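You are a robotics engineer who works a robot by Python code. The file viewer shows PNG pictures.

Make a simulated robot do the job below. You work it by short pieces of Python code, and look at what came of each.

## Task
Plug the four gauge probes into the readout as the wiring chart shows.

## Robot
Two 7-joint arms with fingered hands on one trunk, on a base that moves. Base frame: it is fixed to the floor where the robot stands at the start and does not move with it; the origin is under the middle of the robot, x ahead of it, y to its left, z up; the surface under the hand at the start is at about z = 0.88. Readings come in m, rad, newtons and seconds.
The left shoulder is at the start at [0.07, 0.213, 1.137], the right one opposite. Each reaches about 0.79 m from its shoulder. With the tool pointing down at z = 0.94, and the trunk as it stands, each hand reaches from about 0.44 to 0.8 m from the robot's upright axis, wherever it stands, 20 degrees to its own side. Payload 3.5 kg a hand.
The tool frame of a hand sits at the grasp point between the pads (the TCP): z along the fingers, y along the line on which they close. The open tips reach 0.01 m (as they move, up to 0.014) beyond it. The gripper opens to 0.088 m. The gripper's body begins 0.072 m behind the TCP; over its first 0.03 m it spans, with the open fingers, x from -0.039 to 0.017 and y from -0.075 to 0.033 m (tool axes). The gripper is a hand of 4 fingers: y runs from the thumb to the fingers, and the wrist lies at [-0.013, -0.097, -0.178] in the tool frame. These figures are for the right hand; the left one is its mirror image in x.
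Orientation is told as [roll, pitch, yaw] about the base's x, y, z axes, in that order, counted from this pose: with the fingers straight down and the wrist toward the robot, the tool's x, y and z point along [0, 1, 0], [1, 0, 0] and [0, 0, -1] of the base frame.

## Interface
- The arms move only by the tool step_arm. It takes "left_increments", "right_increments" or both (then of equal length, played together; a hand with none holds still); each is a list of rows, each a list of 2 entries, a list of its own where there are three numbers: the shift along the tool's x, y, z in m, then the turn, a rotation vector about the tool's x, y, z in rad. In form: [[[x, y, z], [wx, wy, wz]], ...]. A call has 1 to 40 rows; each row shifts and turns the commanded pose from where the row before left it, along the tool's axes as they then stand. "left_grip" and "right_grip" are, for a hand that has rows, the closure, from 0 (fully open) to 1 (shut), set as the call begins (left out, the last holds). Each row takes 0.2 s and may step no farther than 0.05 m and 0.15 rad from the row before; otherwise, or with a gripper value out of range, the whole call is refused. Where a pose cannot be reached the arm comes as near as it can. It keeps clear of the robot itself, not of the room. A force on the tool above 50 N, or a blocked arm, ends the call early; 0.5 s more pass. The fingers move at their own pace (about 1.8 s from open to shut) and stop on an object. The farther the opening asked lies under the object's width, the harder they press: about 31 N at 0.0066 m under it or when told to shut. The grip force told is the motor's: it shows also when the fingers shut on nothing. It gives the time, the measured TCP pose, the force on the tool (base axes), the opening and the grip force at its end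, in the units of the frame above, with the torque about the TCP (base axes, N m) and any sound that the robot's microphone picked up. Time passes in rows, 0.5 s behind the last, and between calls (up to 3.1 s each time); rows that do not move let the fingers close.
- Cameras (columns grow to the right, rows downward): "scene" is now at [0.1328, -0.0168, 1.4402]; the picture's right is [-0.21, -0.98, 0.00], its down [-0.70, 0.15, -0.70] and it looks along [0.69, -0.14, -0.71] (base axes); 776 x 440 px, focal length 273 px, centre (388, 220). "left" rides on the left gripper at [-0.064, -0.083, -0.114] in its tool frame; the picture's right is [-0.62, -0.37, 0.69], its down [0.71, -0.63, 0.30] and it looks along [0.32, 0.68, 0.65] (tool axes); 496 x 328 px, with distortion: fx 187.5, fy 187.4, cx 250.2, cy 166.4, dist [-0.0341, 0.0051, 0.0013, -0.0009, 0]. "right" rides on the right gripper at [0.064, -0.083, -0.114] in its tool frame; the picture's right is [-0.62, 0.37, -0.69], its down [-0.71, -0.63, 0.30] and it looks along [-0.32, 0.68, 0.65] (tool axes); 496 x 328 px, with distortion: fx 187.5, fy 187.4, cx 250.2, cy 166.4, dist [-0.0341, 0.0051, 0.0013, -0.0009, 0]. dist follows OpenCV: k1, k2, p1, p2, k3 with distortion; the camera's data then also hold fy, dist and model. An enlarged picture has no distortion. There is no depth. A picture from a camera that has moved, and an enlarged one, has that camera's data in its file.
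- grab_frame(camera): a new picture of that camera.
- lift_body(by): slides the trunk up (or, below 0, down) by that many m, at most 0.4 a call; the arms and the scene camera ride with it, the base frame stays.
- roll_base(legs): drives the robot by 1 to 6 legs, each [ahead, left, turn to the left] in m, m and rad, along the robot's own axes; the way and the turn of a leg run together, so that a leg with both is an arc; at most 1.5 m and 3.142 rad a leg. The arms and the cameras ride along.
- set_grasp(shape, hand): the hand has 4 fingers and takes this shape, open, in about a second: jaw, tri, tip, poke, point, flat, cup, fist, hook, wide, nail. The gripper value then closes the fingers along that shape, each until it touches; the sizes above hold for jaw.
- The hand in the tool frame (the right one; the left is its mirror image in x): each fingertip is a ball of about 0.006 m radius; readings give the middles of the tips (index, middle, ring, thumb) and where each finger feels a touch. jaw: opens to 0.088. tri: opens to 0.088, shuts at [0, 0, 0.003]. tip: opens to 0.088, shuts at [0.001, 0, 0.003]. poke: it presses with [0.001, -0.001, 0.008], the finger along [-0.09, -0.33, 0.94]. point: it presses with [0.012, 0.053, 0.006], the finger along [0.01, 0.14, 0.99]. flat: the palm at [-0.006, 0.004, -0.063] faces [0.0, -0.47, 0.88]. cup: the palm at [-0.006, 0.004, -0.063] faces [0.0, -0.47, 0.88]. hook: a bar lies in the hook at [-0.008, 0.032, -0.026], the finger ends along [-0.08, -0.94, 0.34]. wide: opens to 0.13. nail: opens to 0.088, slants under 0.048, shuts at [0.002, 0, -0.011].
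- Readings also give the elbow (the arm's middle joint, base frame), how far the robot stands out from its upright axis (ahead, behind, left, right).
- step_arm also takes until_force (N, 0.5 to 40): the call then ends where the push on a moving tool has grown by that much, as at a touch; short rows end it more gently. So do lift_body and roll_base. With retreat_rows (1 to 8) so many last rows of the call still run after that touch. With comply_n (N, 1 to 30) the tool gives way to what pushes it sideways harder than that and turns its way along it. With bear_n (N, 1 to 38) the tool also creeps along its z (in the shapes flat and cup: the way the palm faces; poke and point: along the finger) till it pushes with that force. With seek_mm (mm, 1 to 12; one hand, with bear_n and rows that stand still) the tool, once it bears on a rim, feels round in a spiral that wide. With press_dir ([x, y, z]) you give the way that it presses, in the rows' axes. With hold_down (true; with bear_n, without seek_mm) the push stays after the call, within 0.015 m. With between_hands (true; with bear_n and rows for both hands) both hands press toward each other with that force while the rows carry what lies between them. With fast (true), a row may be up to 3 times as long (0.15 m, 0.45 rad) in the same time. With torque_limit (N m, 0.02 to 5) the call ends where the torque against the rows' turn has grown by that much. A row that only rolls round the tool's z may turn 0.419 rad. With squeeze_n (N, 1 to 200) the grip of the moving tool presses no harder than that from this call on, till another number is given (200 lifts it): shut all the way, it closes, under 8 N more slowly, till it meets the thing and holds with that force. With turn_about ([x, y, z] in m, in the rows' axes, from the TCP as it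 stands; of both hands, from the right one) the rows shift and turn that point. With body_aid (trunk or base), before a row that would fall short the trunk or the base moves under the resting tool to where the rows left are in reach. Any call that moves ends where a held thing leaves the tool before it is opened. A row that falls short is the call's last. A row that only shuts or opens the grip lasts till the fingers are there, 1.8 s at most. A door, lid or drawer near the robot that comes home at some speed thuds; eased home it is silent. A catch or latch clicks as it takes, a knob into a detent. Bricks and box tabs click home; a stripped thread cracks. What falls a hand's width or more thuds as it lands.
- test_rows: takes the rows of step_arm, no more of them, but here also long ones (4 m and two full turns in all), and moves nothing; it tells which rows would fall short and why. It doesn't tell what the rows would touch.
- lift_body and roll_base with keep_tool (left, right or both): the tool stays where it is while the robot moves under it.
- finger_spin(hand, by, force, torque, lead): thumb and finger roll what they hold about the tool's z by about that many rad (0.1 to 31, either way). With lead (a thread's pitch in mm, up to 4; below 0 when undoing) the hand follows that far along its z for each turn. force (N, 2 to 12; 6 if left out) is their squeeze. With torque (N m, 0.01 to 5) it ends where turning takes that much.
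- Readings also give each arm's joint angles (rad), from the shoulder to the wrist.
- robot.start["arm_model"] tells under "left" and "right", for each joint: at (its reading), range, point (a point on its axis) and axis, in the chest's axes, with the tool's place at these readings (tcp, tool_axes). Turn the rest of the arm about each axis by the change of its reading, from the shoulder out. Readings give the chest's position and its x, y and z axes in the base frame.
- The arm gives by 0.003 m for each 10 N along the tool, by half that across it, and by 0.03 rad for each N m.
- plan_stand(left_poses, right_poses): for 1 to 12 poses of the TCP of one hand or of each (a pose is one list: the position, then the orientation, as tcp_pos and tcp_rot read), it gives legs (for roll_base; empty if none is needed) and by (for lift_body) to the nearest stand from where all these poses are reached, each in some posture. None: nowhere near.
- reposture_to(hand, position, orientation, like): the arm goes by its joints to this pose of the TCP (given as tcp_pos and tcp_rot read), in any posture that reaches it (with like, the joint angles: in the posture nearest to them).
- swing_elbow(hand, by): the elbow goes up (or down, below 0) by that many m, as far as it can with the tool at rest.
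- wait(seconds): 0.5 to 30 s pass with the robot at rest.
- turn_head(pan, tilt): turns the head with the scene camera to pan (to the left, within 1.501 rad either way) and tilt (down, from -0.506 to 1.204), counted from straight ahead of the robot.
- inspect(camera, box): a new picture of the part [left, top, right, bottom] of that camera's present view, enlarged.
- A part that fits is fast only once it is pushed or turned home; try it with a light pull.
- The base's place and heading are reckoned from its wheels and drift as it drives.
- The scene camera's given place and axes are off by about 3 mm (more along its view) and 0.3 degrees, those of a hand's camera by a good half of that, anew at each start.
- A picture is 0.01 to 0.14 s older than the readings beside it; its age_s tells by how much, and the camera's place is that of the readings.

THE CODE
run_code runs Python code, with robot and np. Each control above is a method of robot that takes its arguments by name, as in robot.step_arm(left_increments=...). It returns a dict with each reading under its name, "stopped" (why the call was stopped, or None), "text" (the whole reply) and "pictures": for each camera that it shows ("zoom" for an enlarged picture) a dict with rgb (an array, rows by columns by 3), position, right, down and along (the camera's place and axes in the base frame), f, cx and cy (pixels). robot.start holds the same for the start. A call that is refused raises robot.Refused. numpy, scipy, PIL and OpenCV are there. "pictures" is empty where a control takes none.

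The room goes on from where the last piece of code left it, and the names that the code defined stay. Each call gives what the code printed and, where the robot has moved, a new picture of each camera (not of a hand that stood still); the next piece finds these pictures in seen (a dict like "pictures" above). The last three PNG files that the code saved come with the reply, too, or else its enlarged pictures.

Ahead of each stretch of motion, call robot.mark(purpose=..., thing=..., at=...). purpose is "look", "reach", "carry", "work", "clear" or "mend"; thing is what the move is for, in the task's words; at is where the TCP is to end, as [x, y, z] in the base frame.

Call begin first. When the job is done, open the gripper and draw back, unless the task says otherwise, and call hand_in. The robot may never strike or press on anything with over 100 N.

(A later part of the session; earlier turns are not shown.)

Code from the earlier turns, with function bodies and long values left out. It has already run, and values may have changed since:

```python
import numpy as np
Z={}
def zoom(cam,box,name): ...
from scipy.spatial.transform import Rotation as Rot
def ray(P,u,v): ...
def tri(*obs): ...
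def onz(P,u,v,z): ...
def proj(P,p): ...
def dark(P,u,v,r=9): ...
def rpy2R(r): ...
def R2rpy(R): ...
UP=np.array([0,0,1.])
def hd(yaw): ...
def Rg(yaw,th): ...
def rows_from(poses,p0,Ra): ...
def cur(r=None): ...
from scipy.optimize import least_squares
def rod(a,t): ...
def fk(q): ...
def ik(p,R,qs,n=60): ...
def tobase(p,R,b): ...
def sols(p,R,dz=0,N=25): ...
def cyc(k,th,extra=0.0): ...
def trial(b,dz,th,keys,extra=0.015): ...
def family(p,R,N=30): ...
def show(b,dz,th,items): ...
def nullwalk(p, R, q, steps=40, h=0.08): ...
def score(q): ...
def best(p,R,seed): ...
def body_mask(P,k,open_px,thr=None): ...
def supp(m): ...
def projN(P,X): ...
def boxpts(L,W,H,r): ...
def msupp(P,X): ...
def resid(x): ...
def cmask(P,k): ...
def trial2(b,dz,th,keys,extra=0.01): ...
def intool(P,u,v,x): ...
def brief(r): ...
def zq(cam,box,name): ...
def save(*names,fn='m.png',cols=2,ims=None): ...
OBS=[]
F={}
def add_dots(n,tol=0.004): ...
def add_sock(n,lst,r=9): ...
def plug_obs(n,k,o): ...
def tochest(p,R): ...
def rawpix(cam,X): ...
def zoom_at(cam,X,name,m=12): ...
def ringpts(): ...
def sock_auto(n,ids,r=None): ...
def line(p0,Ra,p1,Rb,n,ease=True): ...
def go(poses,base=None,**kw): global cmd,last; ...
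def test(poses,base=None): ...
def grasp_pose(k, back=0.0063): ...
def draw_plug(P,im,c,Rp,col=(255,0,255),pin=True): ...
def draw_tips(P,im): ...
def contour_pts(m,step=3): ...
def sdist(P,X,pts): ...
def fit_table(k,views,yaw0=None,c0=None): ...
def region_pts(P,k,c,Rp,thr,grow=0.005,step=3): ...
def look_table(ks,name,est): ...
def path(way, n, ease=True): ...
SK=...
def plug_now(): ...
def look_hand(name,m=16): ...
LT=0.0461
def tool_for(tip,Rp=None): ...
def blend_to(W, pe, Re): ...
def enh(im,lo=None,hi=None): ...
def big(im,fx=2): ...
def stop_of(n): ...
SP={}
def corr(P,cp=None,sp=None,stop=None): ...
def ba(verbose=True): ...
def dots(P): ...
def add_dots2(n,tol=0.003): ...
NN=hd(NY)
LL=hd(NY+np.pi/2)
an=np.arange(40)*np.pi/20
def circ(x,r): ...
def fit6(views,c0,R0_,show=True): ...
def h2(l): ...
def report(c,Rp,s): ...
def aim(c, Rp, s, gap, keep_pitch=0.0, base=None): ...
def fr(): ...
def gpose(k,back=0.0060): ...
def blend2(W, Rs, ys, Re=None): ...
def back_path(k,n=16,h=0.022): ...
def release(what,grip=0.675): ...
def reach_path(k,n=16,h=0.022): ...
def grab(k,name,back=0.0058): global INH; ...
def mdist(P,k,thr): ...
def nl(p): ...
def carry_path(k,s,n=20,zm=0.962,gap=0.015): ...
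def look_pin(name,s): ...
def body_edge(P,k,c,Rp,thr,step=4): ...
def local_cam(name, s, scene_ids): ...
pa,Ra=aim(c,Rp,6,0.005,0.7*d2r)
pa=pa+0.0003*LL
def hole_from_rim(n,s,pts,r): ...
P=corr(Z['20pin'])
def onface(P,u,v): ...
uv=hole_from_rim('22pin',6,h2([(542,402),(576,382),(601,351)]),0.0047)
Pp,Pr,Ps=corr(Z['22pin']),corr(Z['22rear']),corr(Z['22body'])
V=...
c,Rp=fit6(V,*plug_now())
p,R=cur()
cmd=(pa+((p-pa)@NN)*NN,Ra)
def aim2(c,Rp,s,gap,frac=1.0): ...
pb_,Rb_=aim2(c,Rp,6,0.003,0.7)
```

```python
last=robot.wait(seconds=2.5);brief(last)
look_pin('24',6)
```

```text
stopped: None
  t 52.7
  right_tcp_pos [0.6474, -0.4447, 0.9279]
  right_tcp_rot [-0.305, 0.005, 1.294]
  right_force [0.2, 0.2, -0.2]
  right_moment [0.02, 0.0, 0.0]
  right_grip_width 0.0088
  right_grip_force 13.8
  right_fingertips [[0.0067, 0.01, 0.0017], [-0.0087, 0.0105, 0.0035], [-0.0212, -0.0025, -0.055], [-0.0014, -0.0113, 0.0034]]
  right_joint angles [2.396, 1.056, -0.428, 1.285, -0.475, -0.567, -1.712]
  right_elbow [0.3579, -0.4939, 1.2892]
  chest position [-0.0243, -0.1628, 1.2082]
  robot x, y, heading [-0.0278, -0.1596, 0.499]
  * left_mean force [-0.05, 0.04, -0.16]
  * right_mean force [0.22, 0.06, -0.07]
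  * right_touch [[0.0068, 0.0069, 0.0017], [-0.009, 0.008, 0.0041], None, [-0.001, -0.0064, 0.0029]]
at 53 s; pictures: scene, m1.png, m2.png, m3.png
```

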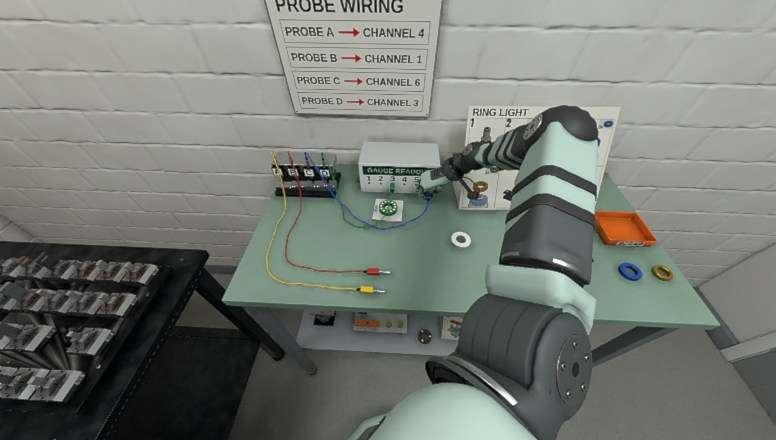

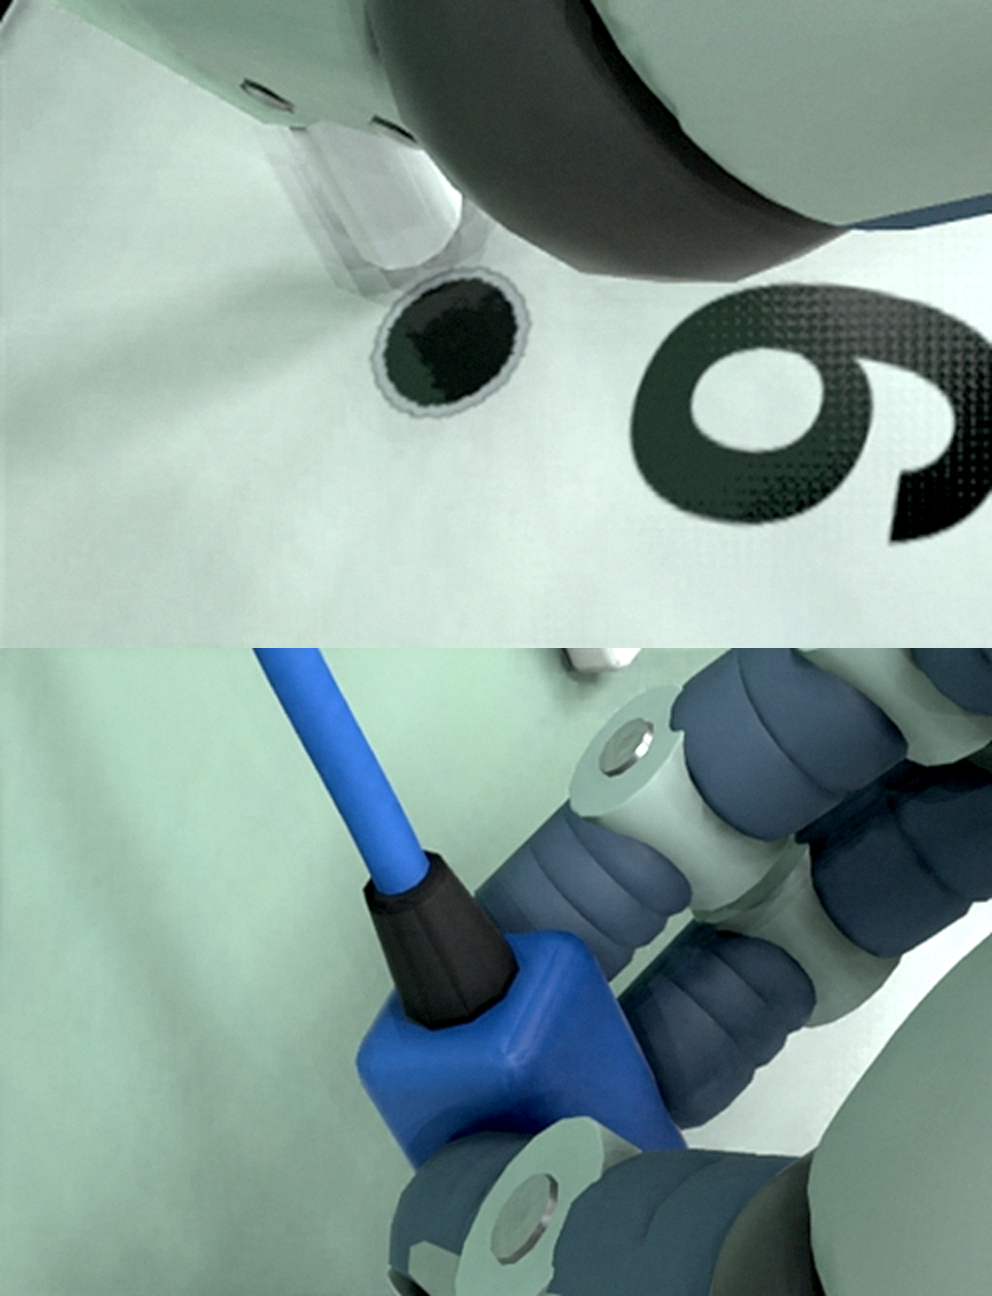

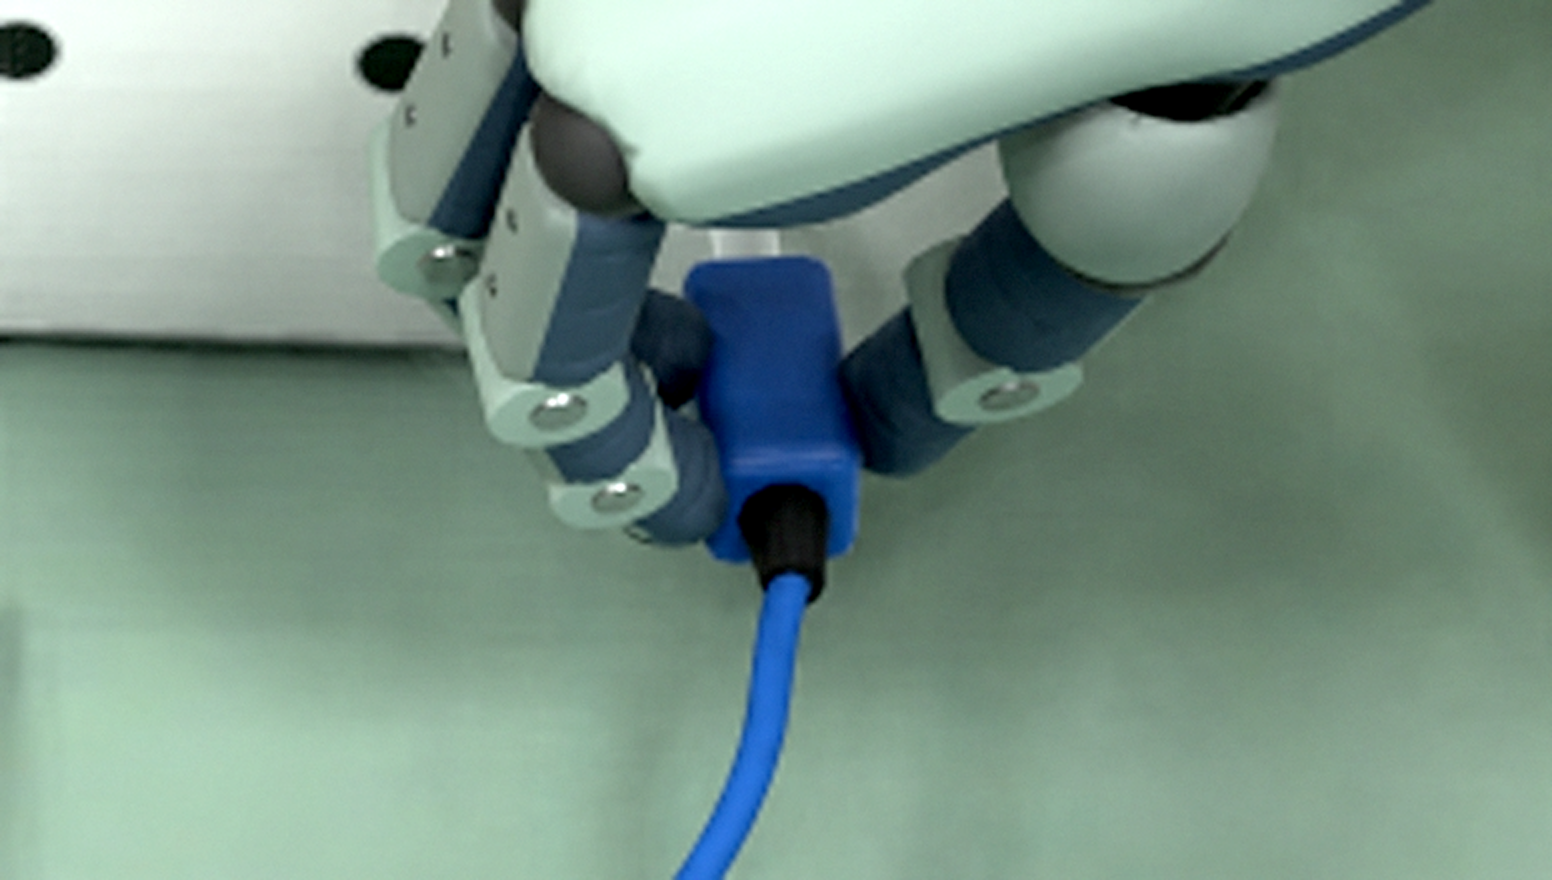

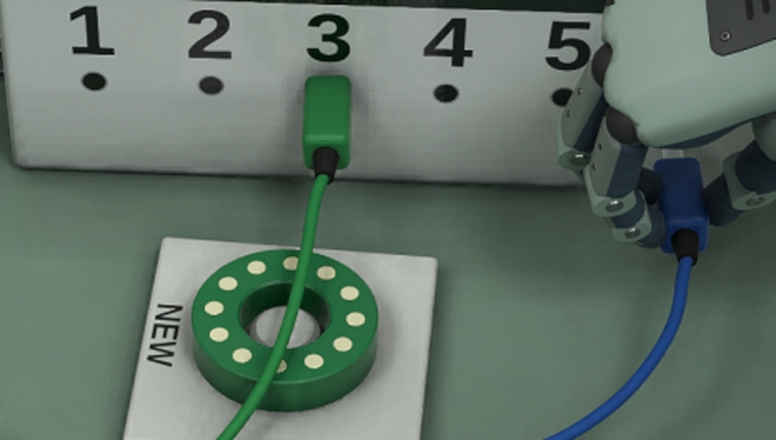

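```python
OBS.append(('24pin','s6',451/2-.25,341/2-.25,0.0007*Z['24pin']['f']));sock_auto('24s',[1,2,4]);add_dots2('24s');ba(False);print(SP['24r']*1000,F['s6'])
Pp,Pr,Ps=corr(Z['24pin']),corr(Z['24rear']),corr(Z['24body'])
V=[(Pp,h2([(307,132),(335,195),(362,255),(385,270),(420,265),(448,243),(461,215),(462,195)]),'pin',0.0003),
(Pr,h2([(395,345),(372,382),(357,414),(385,468),(415,520),(510,286),(545,282),(578,287),(600,312),(628,368),(660,435),(688,498)]),'body',0.0003),
(Pr,h2([(364,242),(385,305),(403,360),(441,208),(480,260),(515,312)]),'boot',0.0005),
(Ps,h2([(705,262),(760,257),(812,257),(831,278),(840,340),(859,470),(857,535),(840,553),(725,561),(706,545),(685,285),(698,400)]),'body',0.0004),
(Ps,h2([(740,520),(760,585),(828,520),(824,585)]),'boot',0.0005)]
c,Rp=fit6(V,*plug_now());report(c,Rp,6);report(*plug_now(),6)
```

```text
24s 1 [93.8 81.1] 93.7 81.2 326
24s 2 [210.7  85.2] 210.6 85.2 335
24s 4 [445.5  93.4] 445.8 93.0 330
24s 11 [np.float64(0.5), np.float64(0.1), np.float64(0.2), np.float64(0.1), np.float64(0.2), np.float64(0.1), np.float64(0.3), np.float64(0.1), np.float64(0.2), np.float64(0.1), np.float64(0.2)]
[ 0.6705  0.1726 -0.0831 -0.6722  1.7823 -0.5942] [ 0.6966 -0.4654  0.9214]
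x [ 0.0005 -0.0005 -0.0021 -0.0248  0.0736  0.0834 -0.0231  0.0004] rms 0.71 tip sd mm [0.2599 0.2806]
tip: gap 1.7 left 4.5 up -3.2 mm; yaw 2.7 pitch(up) -3.5 roll -5.4
tip: gap 2.1 left 1.5 up 2.6 mm; yaw -1.7 pitch(up) 1.1 roll -4.1
at 53 s; pictures: m1.png
```

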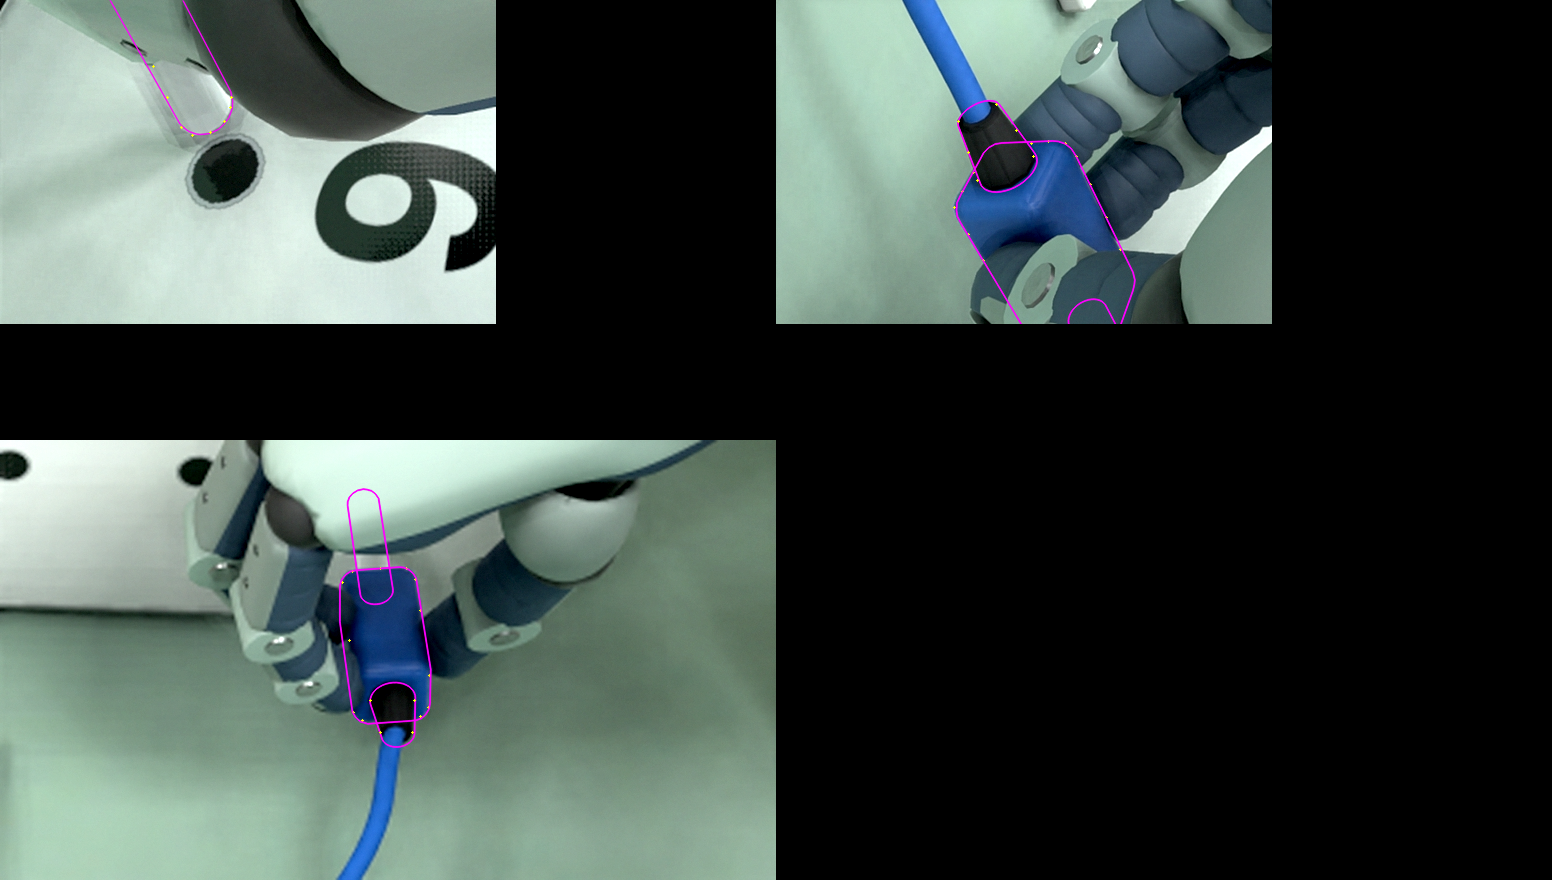

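```python
p,R=cur();INH=(R.T@(c-p),R.T@Rp)
pb_,Rb_=aim2(c,Rp,6,0.0025,0.9)
robot.mark(purpose='work',thing='probe C plug (blue) into channel 6',at=list(map(float,pb_+0.033*NN)))
go(line(*cmd,pb_,Rb_,3,False))
fr();report(*plug_now(),6);look_pin('25',6)
```

```text
target [ 0.6444 -0.447   0.9279] err mm [ 0.5 -1.1  0.2] rot err deg [-0.02  0.34  0.18]
stopped: None
  t 53.5
  right_tcp_pos [0.6449, -0.4481, 0.9281]
  right_tcp_rot [-0.357, 0.005, 1.253]
  right_force [-0.1, 0.8, 0.2]
  right_moment [0.02, 0.01, 0.01]
  right_grip_width 0.0088
  right_grip_force 14.0
  right_fingertips [[0.0067, 0.01, 0.0017], [-0.0087, 0.0105, 0.0035], [-0.0212, -0.0025, -0.055], [-0.0014, -0.0113, 0.0034]]
  right_joint angles [2.459, 1.04, -0.499, 1.368, -0.478, -0.454, -1.733]
  right_elbow [0.3536, -0.4956, 1.2964]
  chest position [-0.0245, -0.1627, 1.2082]
  robot x, y, heading [-0.0278, -0.1596, 0.499]
  * right_touch [[0.0068, 0.008, 0.0029], [-0.0081, 0.008, 0.0042], None, [-0.001, -0.0065, 0.0031]]
  * right joints allow a turn about the tool's z of [1.571, -2.967]
force along/left/up [-0.4  0.7  0.2] TCP along 0.7553 None
tip: gap 2.6 left -1.7 up -0.3 mm; yaw 0.4 pitch(up) -0.5 roll -5.4
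at 54 s; pictures: scene, right, m1.png, m2.png, m3.png
```

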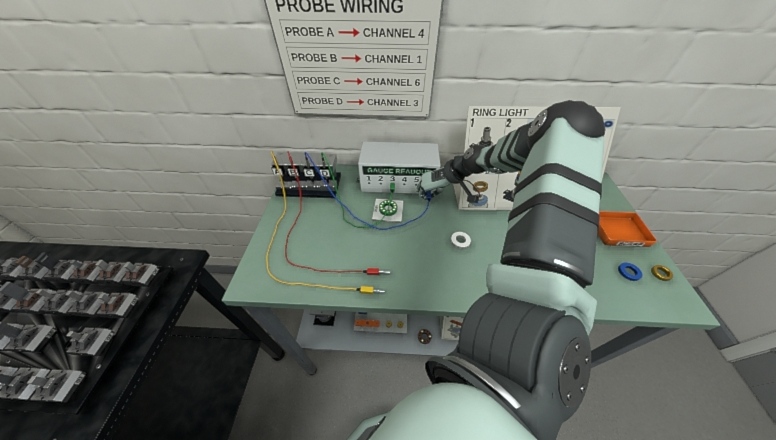

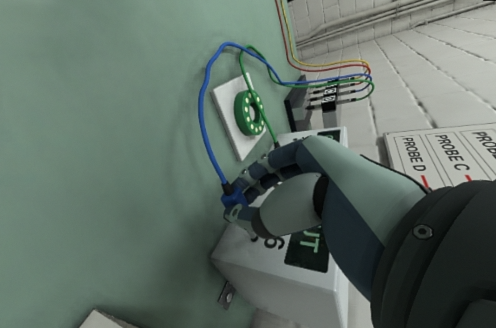

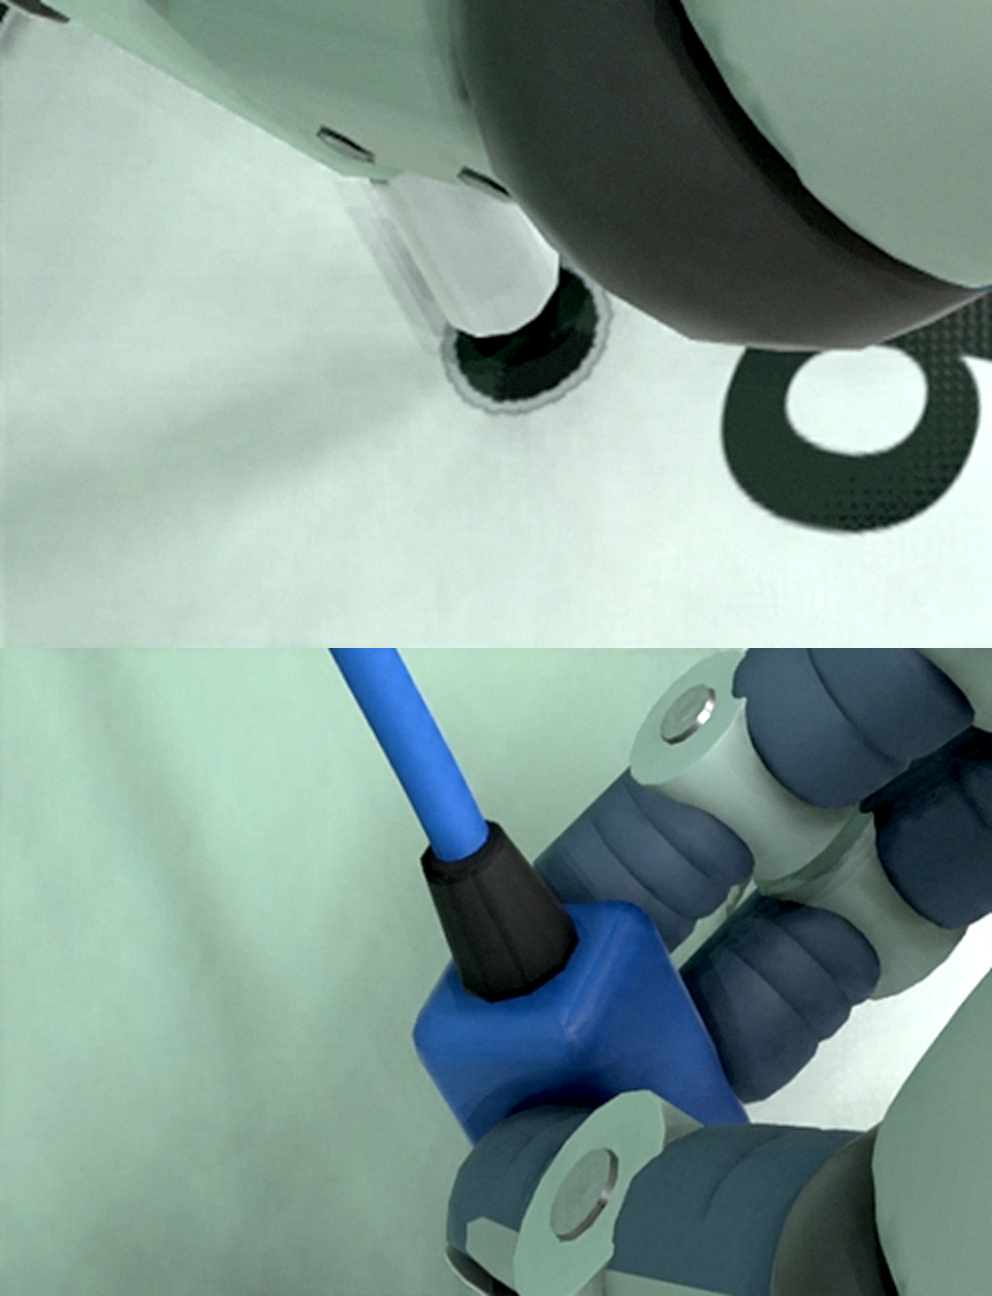

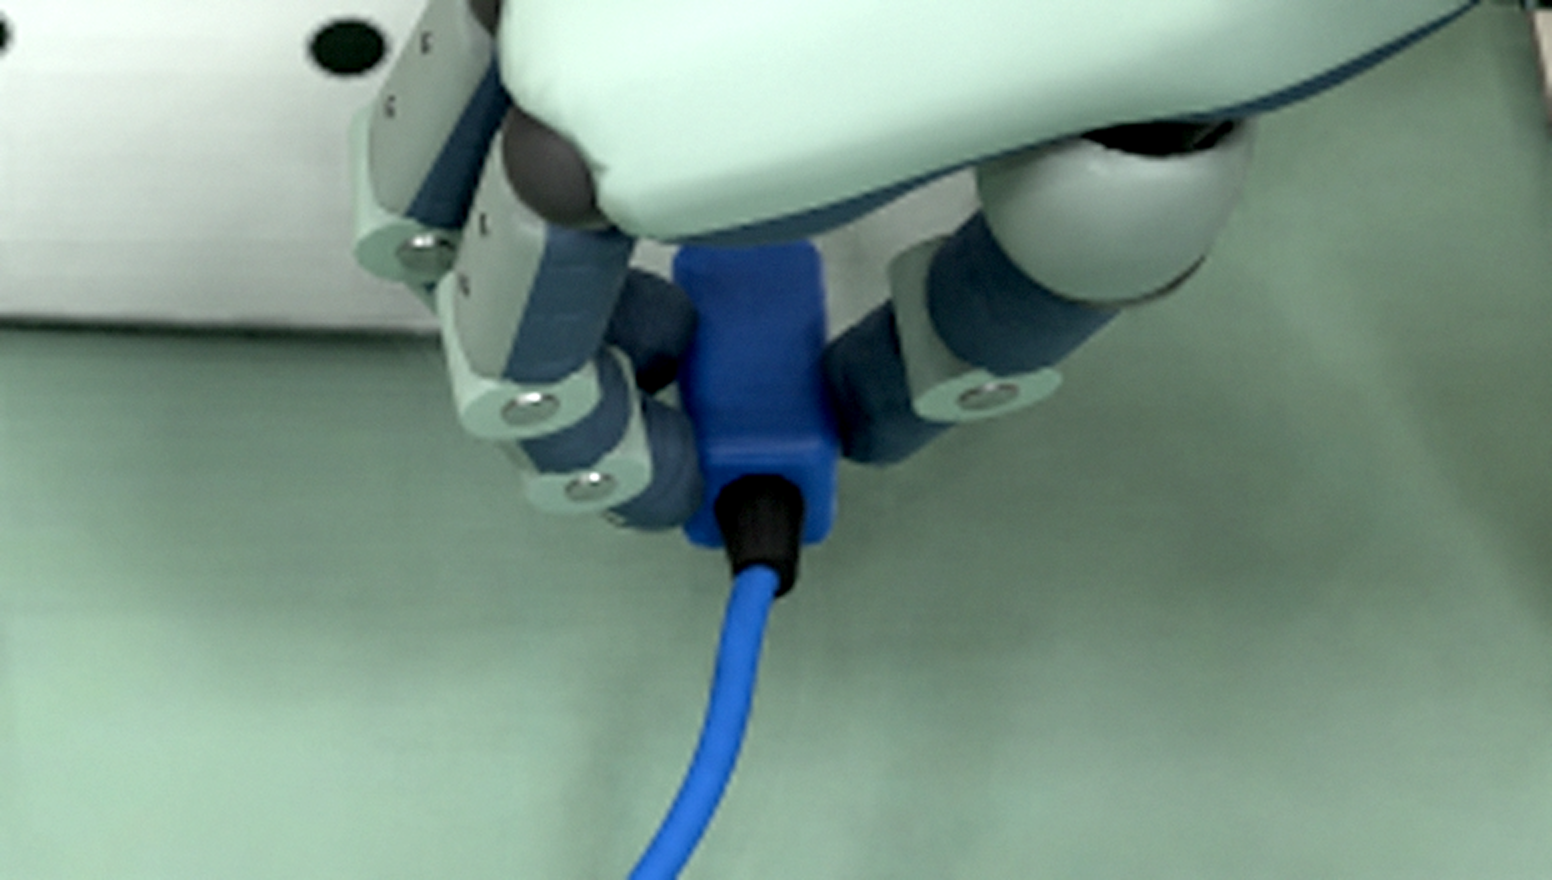

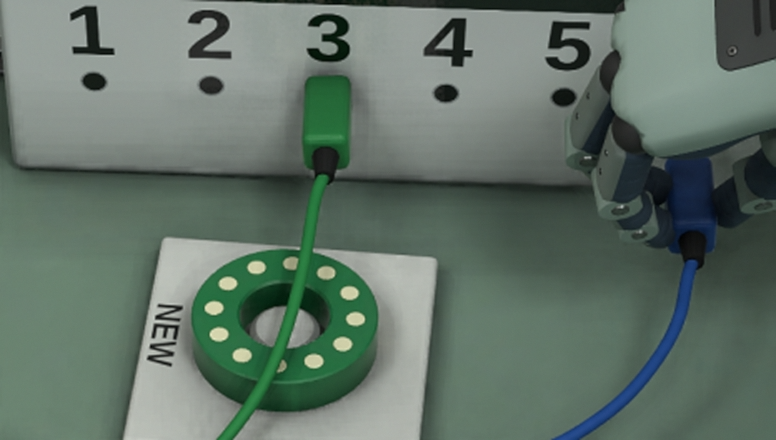

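```python
uv=hole_from_rim('25pin',6,h2([(442,350),(460,398),(500,415),(550,403),(592,368),(612,315)]),0.0045);OBS.append(('25pin','s6',uv[0],uv[1],0.0007*Z['25pin']['f']));sock_auto('25s',[1,2,4]);add_dots2('25s');ba(False)
Pp,Pr,Ps=corr(Z['25pin']),corr(Z['25rear']),corr(Z['25body'])
V=[(Pp,h2([(387,186),(418,255),(448,321),(477,336),(512,332),(540,312),(558,282),(559,257)]),'pin',0.0003),
(Pr,h2([(452,318),(428,355),(413,388),(442,442),(472,494),(570,257),(605,253),(640,258),(660,285),(690,342),(720,410),(748,472)]),'body',0.0003),
(Pr,h2([(421,212),(443,275),(462,332),(499,178),(540,232),(575,284)]),'boot',0.0005),
(Ps,h2([(690,245),(800,241),(820,260),(826,330),(837,460),(834,525),(818,545),(703,547),(686,532),(673,268),(680,385)]),'body',0.0004),
(Ps,h2([(716,512),(734,575),(804,512),(797,580)]),'boot',0.0005)]
c,Rp=fit6(V,*plug_now(),show=False);report(c,Rp,6)
d=c+LT*Rp[:,0]-SK[6];off=d-(d@NN)*NN
if np.linalg.norm(off)<0.0016:
    p,R=cur();INH=(R.T@(c-p),R.T@Rp)
    p0_,R0_=cmd;p1_=p0_-0.6*off+0.002*NN+0.0003*UP
    go([(p1_,R0_)]+line(p1_,R0_,p1_+0.013*NN,R0_,5,False),until_force=8)
    fr();report(*plug_now(),6);look_hand('26')
```

```text
hole shift mm [-0.434   0.4687]
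25s 1 [93.8 81.2] 93.7 81.1 327
25s 2 [210.7  85.2] 210.6 85.2 332
25s 4 [445.4  93.4] 445.7 93.0 330
25s 11 [np.float64(0.5), np.float64(0.1), np.float64(0.2), np.float64(0.1), np.float64(0.2), np.float64(0.1), np.float64(0.3), np.float64(0.1), np.float64(0.2), np.float64(0.1), np.float64(0.1)]
x [-0.0002  0.0013  0.0012 -0.013   0.005   0.0003 -0.0356 -0.0056] rms 0.58 tip sd mm [0.241  0.2485]
tip: gap 2.7 left -0.3 up 0.5 mm; yaw 0.4 pitch(up) -0.8 roll -6.1
target [ 0.6586 -0.4517  0.9279] err mm [ 0.3  1.1 -0.9] rot err deg [0.03 0.32 0.29]
stopped: None
  t 55.0
  right_tcp_pos [0.6589, -0.4506, 0.927]
  right_tcp_rot [-0.357, 0.004, 1.255]
  right_force [-2.0, 1.3, -0.1]
  right_moment [0.0, 0.0, 0.02]
  right_grip_width 0.0089
  right_grip_force 14.0
  right_fingertips [[0.0067, 0.01, 0.0017], [-0.0073, 0.0113, 0.0032], [-0.0212, -0.0025, -0.055], [-0.0003, -0.0115, 0.0033]]
  right_joint angles [2.384, 1.059, -0.417, 1.279, -0.471, -0.501, -1.714]
  right_elbow [0.3577, -0.4935, 1.2885]
  chest position [-0.0244, -0.1626, 1.2082]
  robot x, y, heading [-0.0278, -0.1596, 0.499]
  * right_touch [[0.0069, 0.0078, 0.0022], [-0.0066, 0.0074, 0.0041], None, [0.0005, -0.007, 0.0028]]
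  * right joints allow a turn about the tool's z of [3.491, -2.618]
force along/left/up [-2.3  0.6 -0.1] TCP along 0.7694 None
tip: gap -11.3 left 2.0 up -0.6 mm; yaw 0.5 pitch(up) -0.8 roll -6.1
at 55 s; pictures: scene, right, m1.png
```

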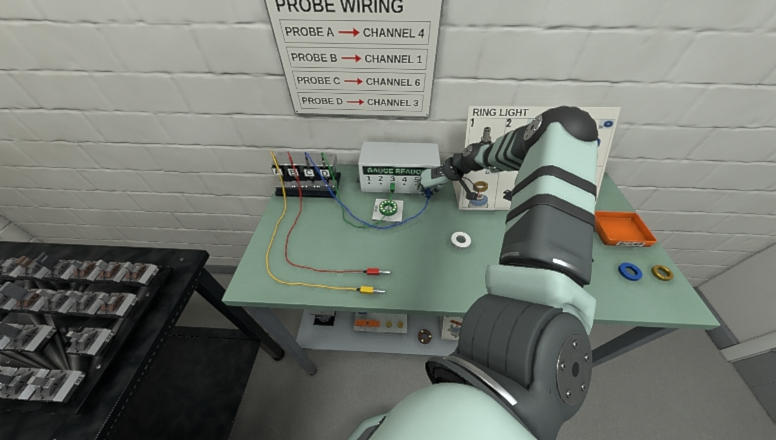

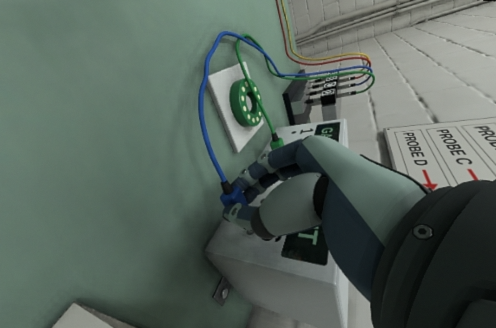

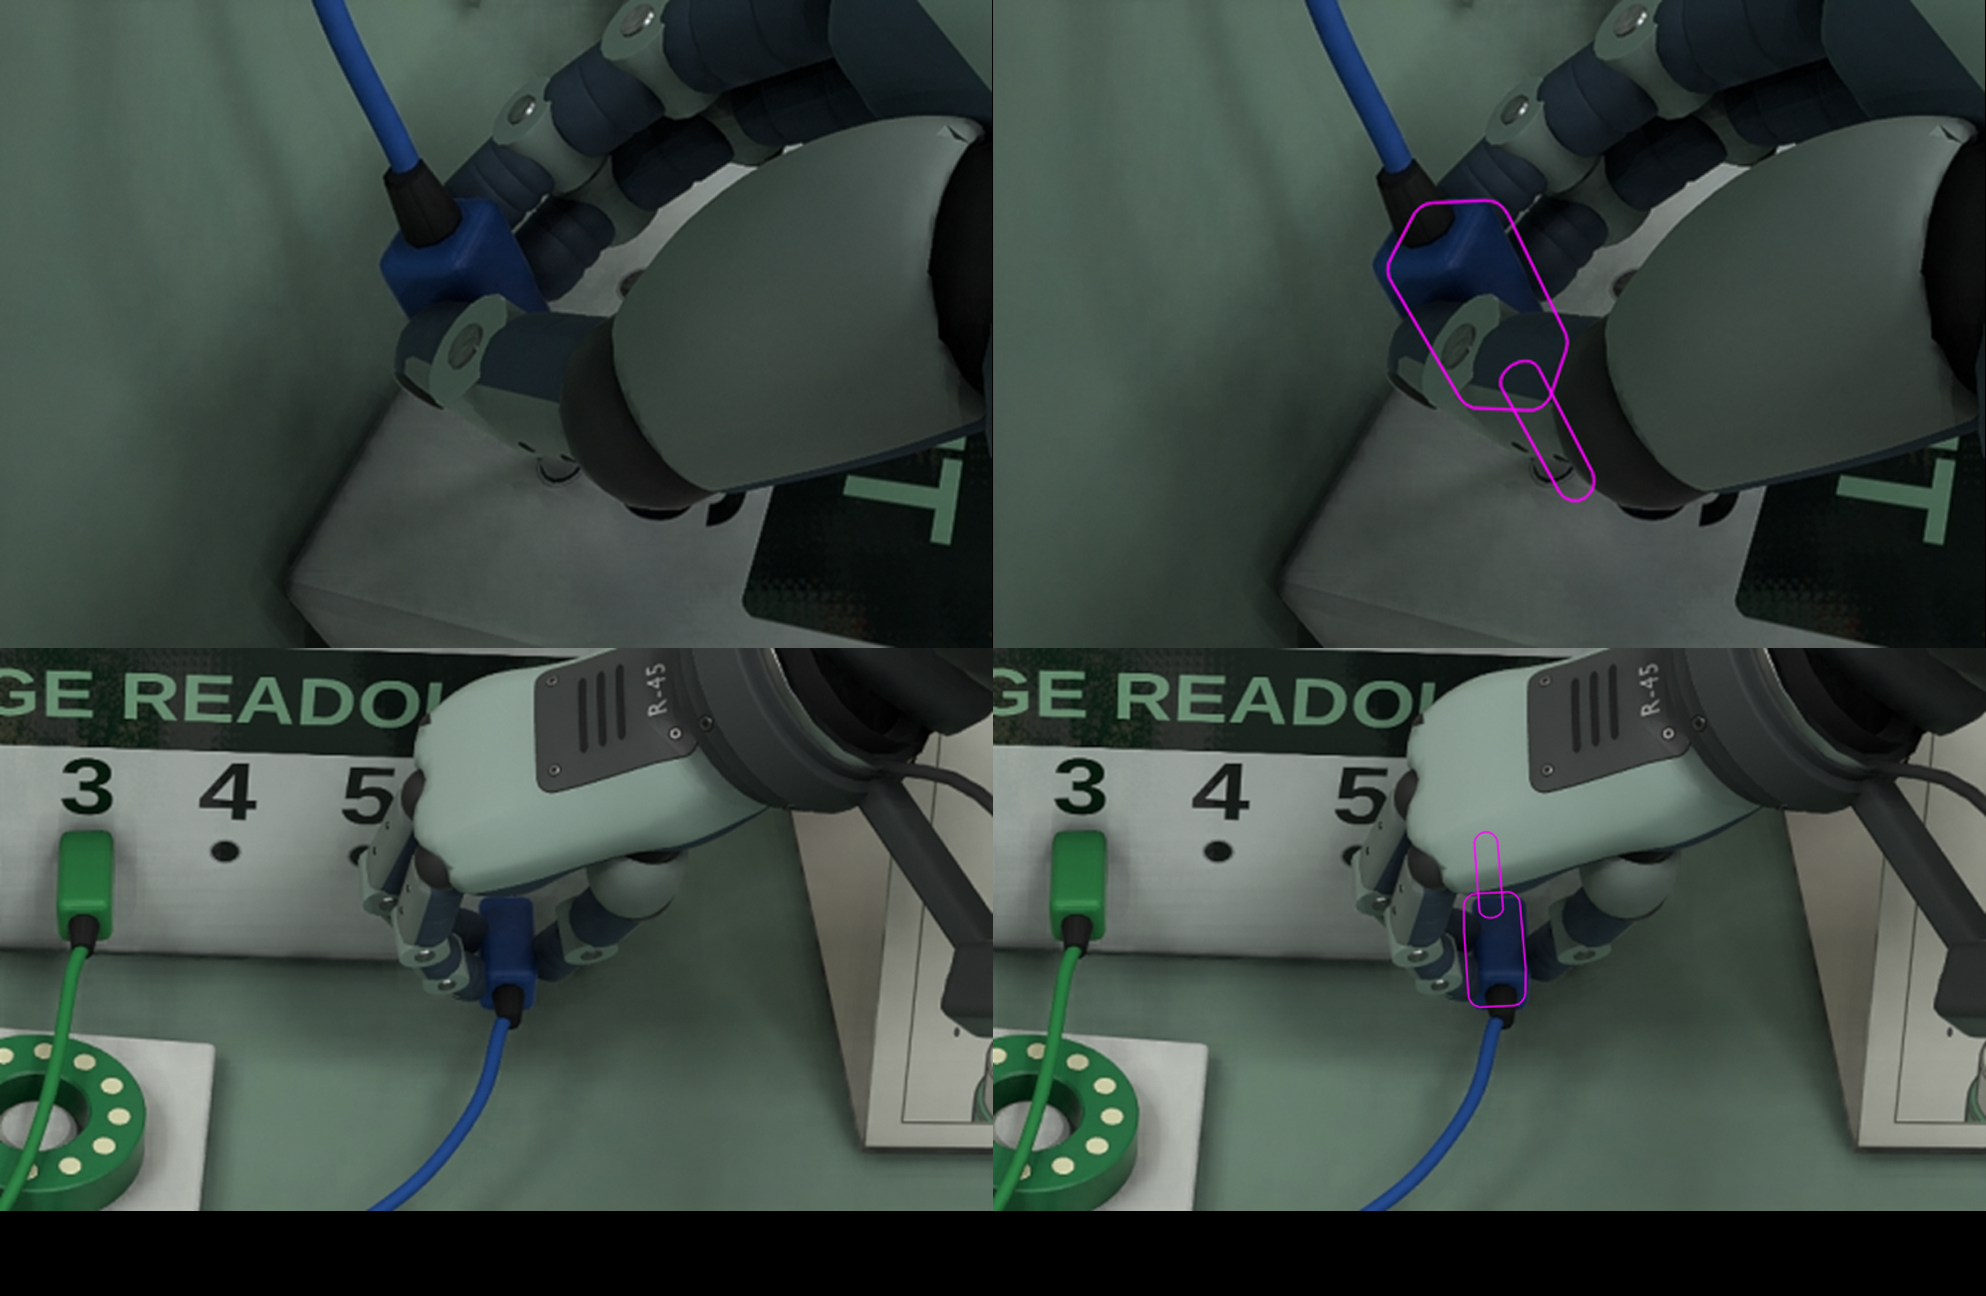

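```python
p0_,R0_=cmd
go(line(p0_,R0_,p0_+0.0235*NN-0.0005*LL+0.0003*UP,R0_,7,False),until_force=16,right_grip=1.0,squeeze_n=20)
fr();report(*plug_now(),6);look_hand('27')
```

```text
target [ 0.6807 -0.4598  0.9282] err mm [-2.3  1.3  0.5] rot err deg [0.2  0.63 0.35]
stopped: None
  t 56.9
  right_tcp_pos [0.6784, -0.4585, 0.9287]
  right_tcp_rot [-0.351, 0.003, 1.256]
  right_force [-8.9, 3.3, 0.8]
  right_moment [0.02, 0.02, 0.02]
  right_grip_width 0.0086
  right_grip_force 20.2
  right_fingertips [[0.0078, 0.0105, 0.0025], [-0.0051, 0.0109, 0.0021], [-0.0212, -0.0025, -0.055], [0.002, -0.0116, 0.0017]]
  right_joint angles [2.239, 1.091, -0.267, 1.114, -0.468, -0.593, -1.679]
  right_elbow [0.3664, -0.4923, 1.2658]
  chest position [-0.0271, -0.1616, 1.2073]
  robot x, y, heading [-0.0279, -0.1596, 0.499]
  * right_touch [[0.0082, 0.0083, 0.002], [-0.0048, 0.0082, 0.0029], None, [0.0017, -0.0067, 0.0035]]
  * right joints allow a turn about the tool's z of [3.316, -1.047]
force along/left/up [-9.5  0.2  0.8] TCP along 0.7904 None
tip: gap -32.3 left 0.9 up 0.8 mm; yaw 0.6 pitch(up) -1.2 roll -6.0
at 57 s; pictures: scene, right, m1.png
```

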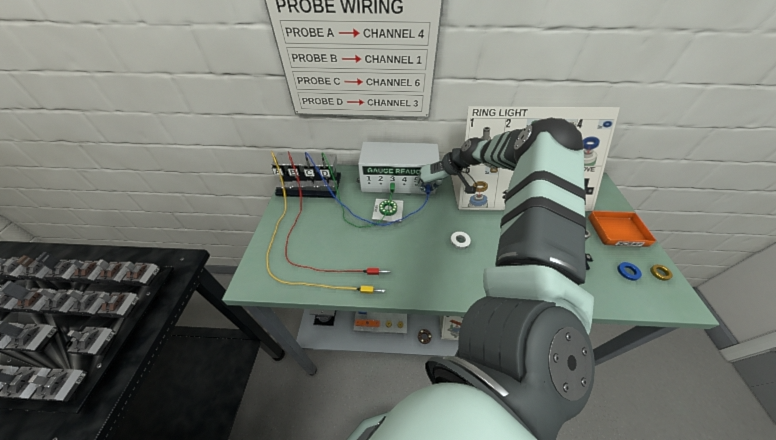

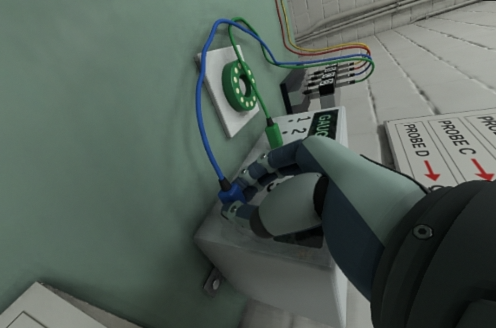

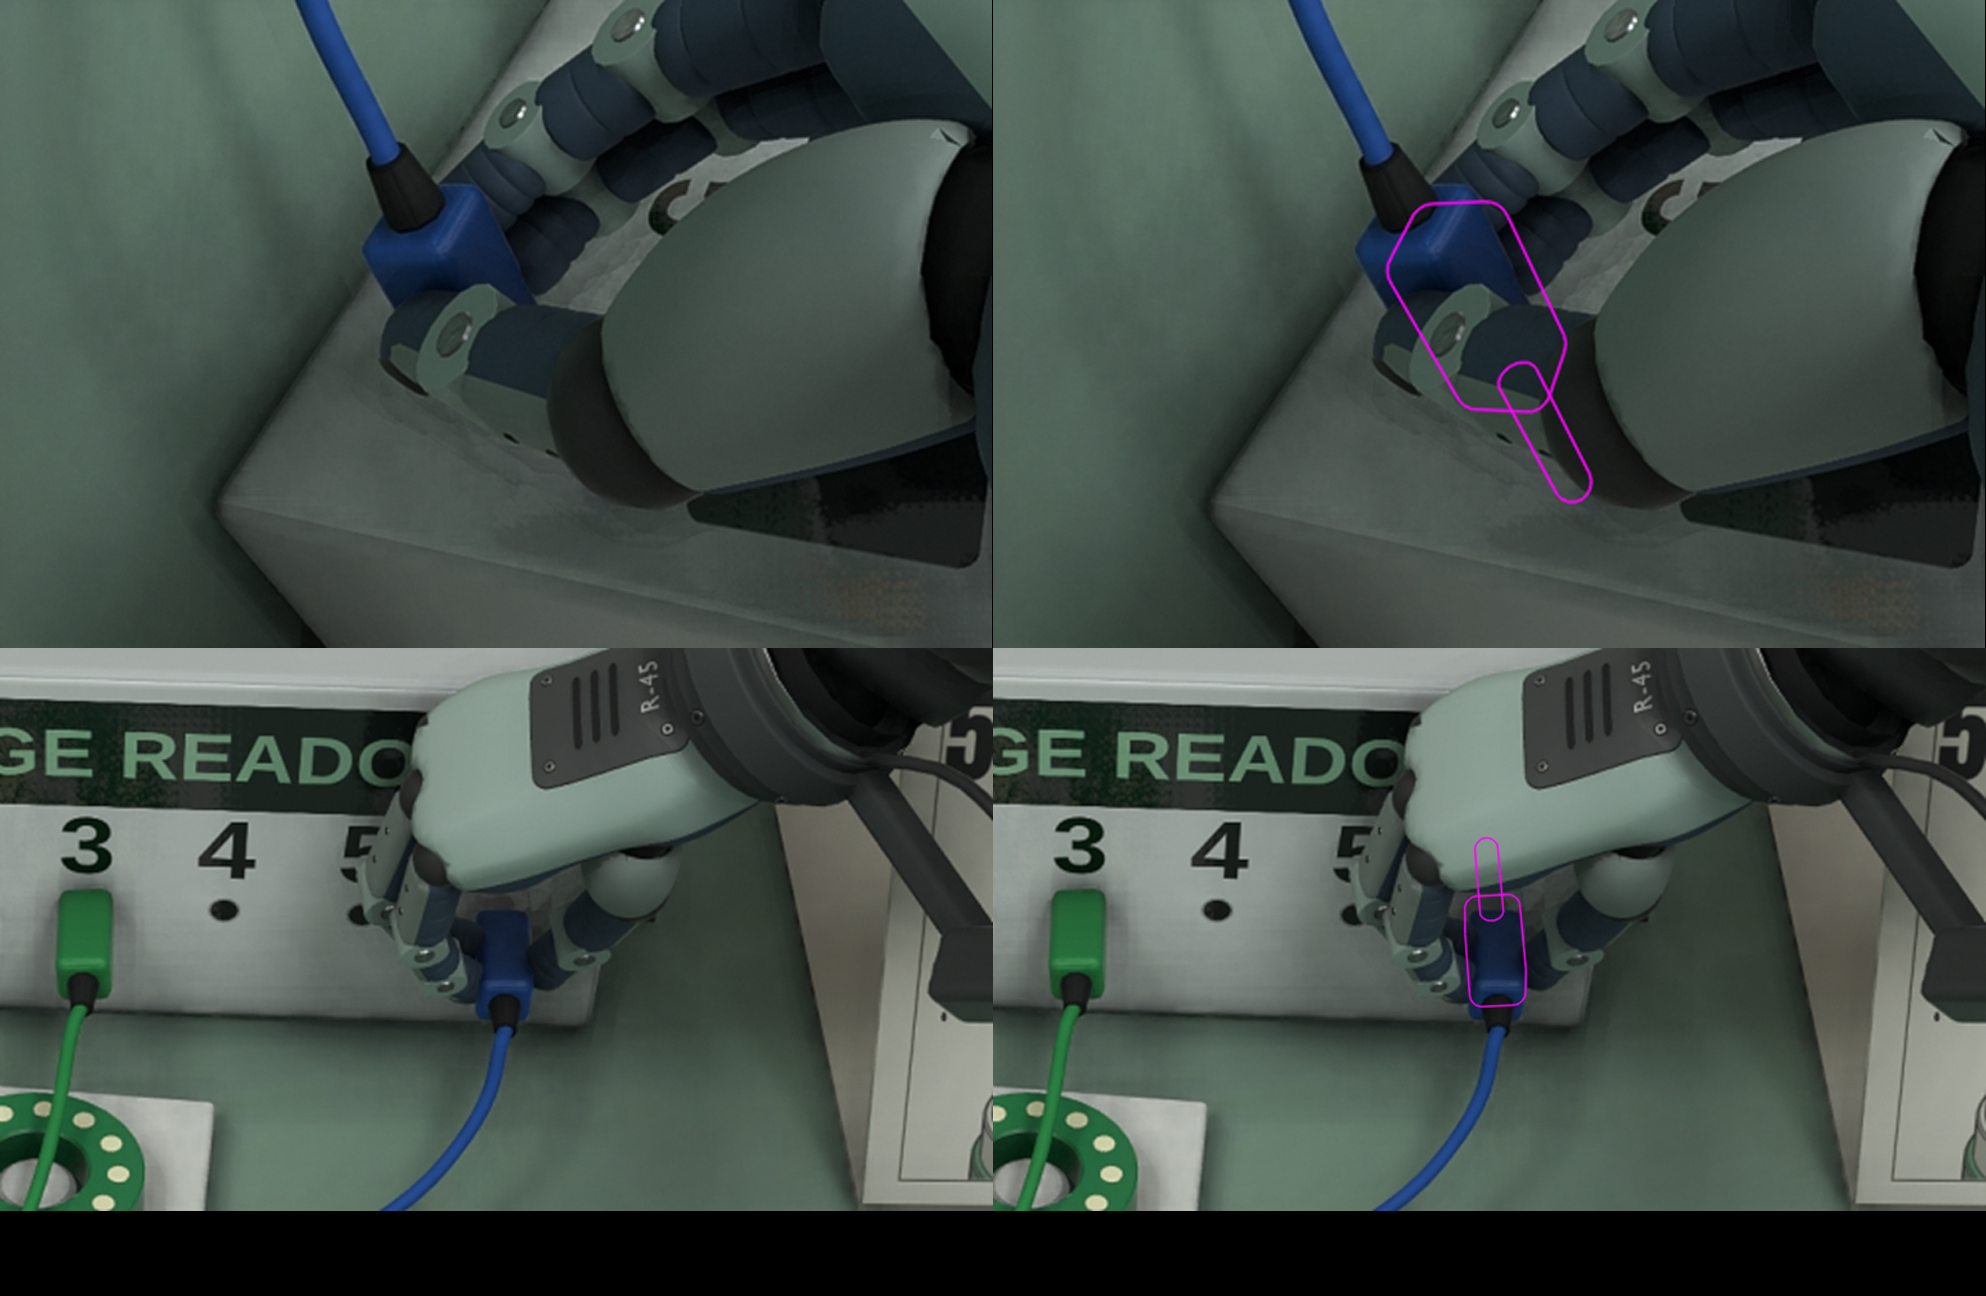

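```python
p0_,R0_=cmd
go(line(p0_,R0_,p0_+0.0045*NN,R0_,3,False),until_force=11,right_grip=1.0,squeeze_n=24)
fr();report(*plug_now(),6);look_hand('28')
```

```text
target [ 0.685  -0.4613  0.9282] err mm [-4.8  0.5 -1.1] rot err deg [0.1  0.72 0.46]
stopped: None
  t 57.9
  right_tcp_pos [0.6802, -0.4608, 0.9271]
  right_tcp_rot [-0.35, 0.005, 1.258]
  right_force [-11.7, 3.4, 0.9]
  right_moment [-0.05, -0.02, 0.02]
  right_grip_width 0.0085
  right_grip_force 23.9
  right_fingertips [[0.0067, 0.0093, 0.0024], [-0.0081, 0.0106, 0.0035], [-0.0212, -0.0025, -0.055], [0.002, -0.0116, 0.0017]]
  right_joint angles [2.211, 1.093, -0.239, 1.087, -0.468, -0.609, -1.672]
  right_elbow [0.3707, -0.4911, 1.264]
  chest position [-0.0279, -0.1628, 1.2077]
  robot x, y, heading [-0.0279, -0.1596, 0.499]
  * right_touch [[0.0063, 0.0076, 0.002], [-0.0083, 0.0069, 0.0035], [-0.0302, 0.0143, -0.0284], [0.0012, -0.0061, 0.0034]]
  * right joints allow a turn about the tool's z of [3.142, -0.873]
  * heard snap
force along/left/up [-12.2  -0.6   0.9] TCP along 0.7928 snap
tip: gap -34.7 left -0.6 up -0.9 mm; yaw 0.7 pitch(up) -1.2 roll -6.1
at 58 s; pictures: scene, m1.png
```

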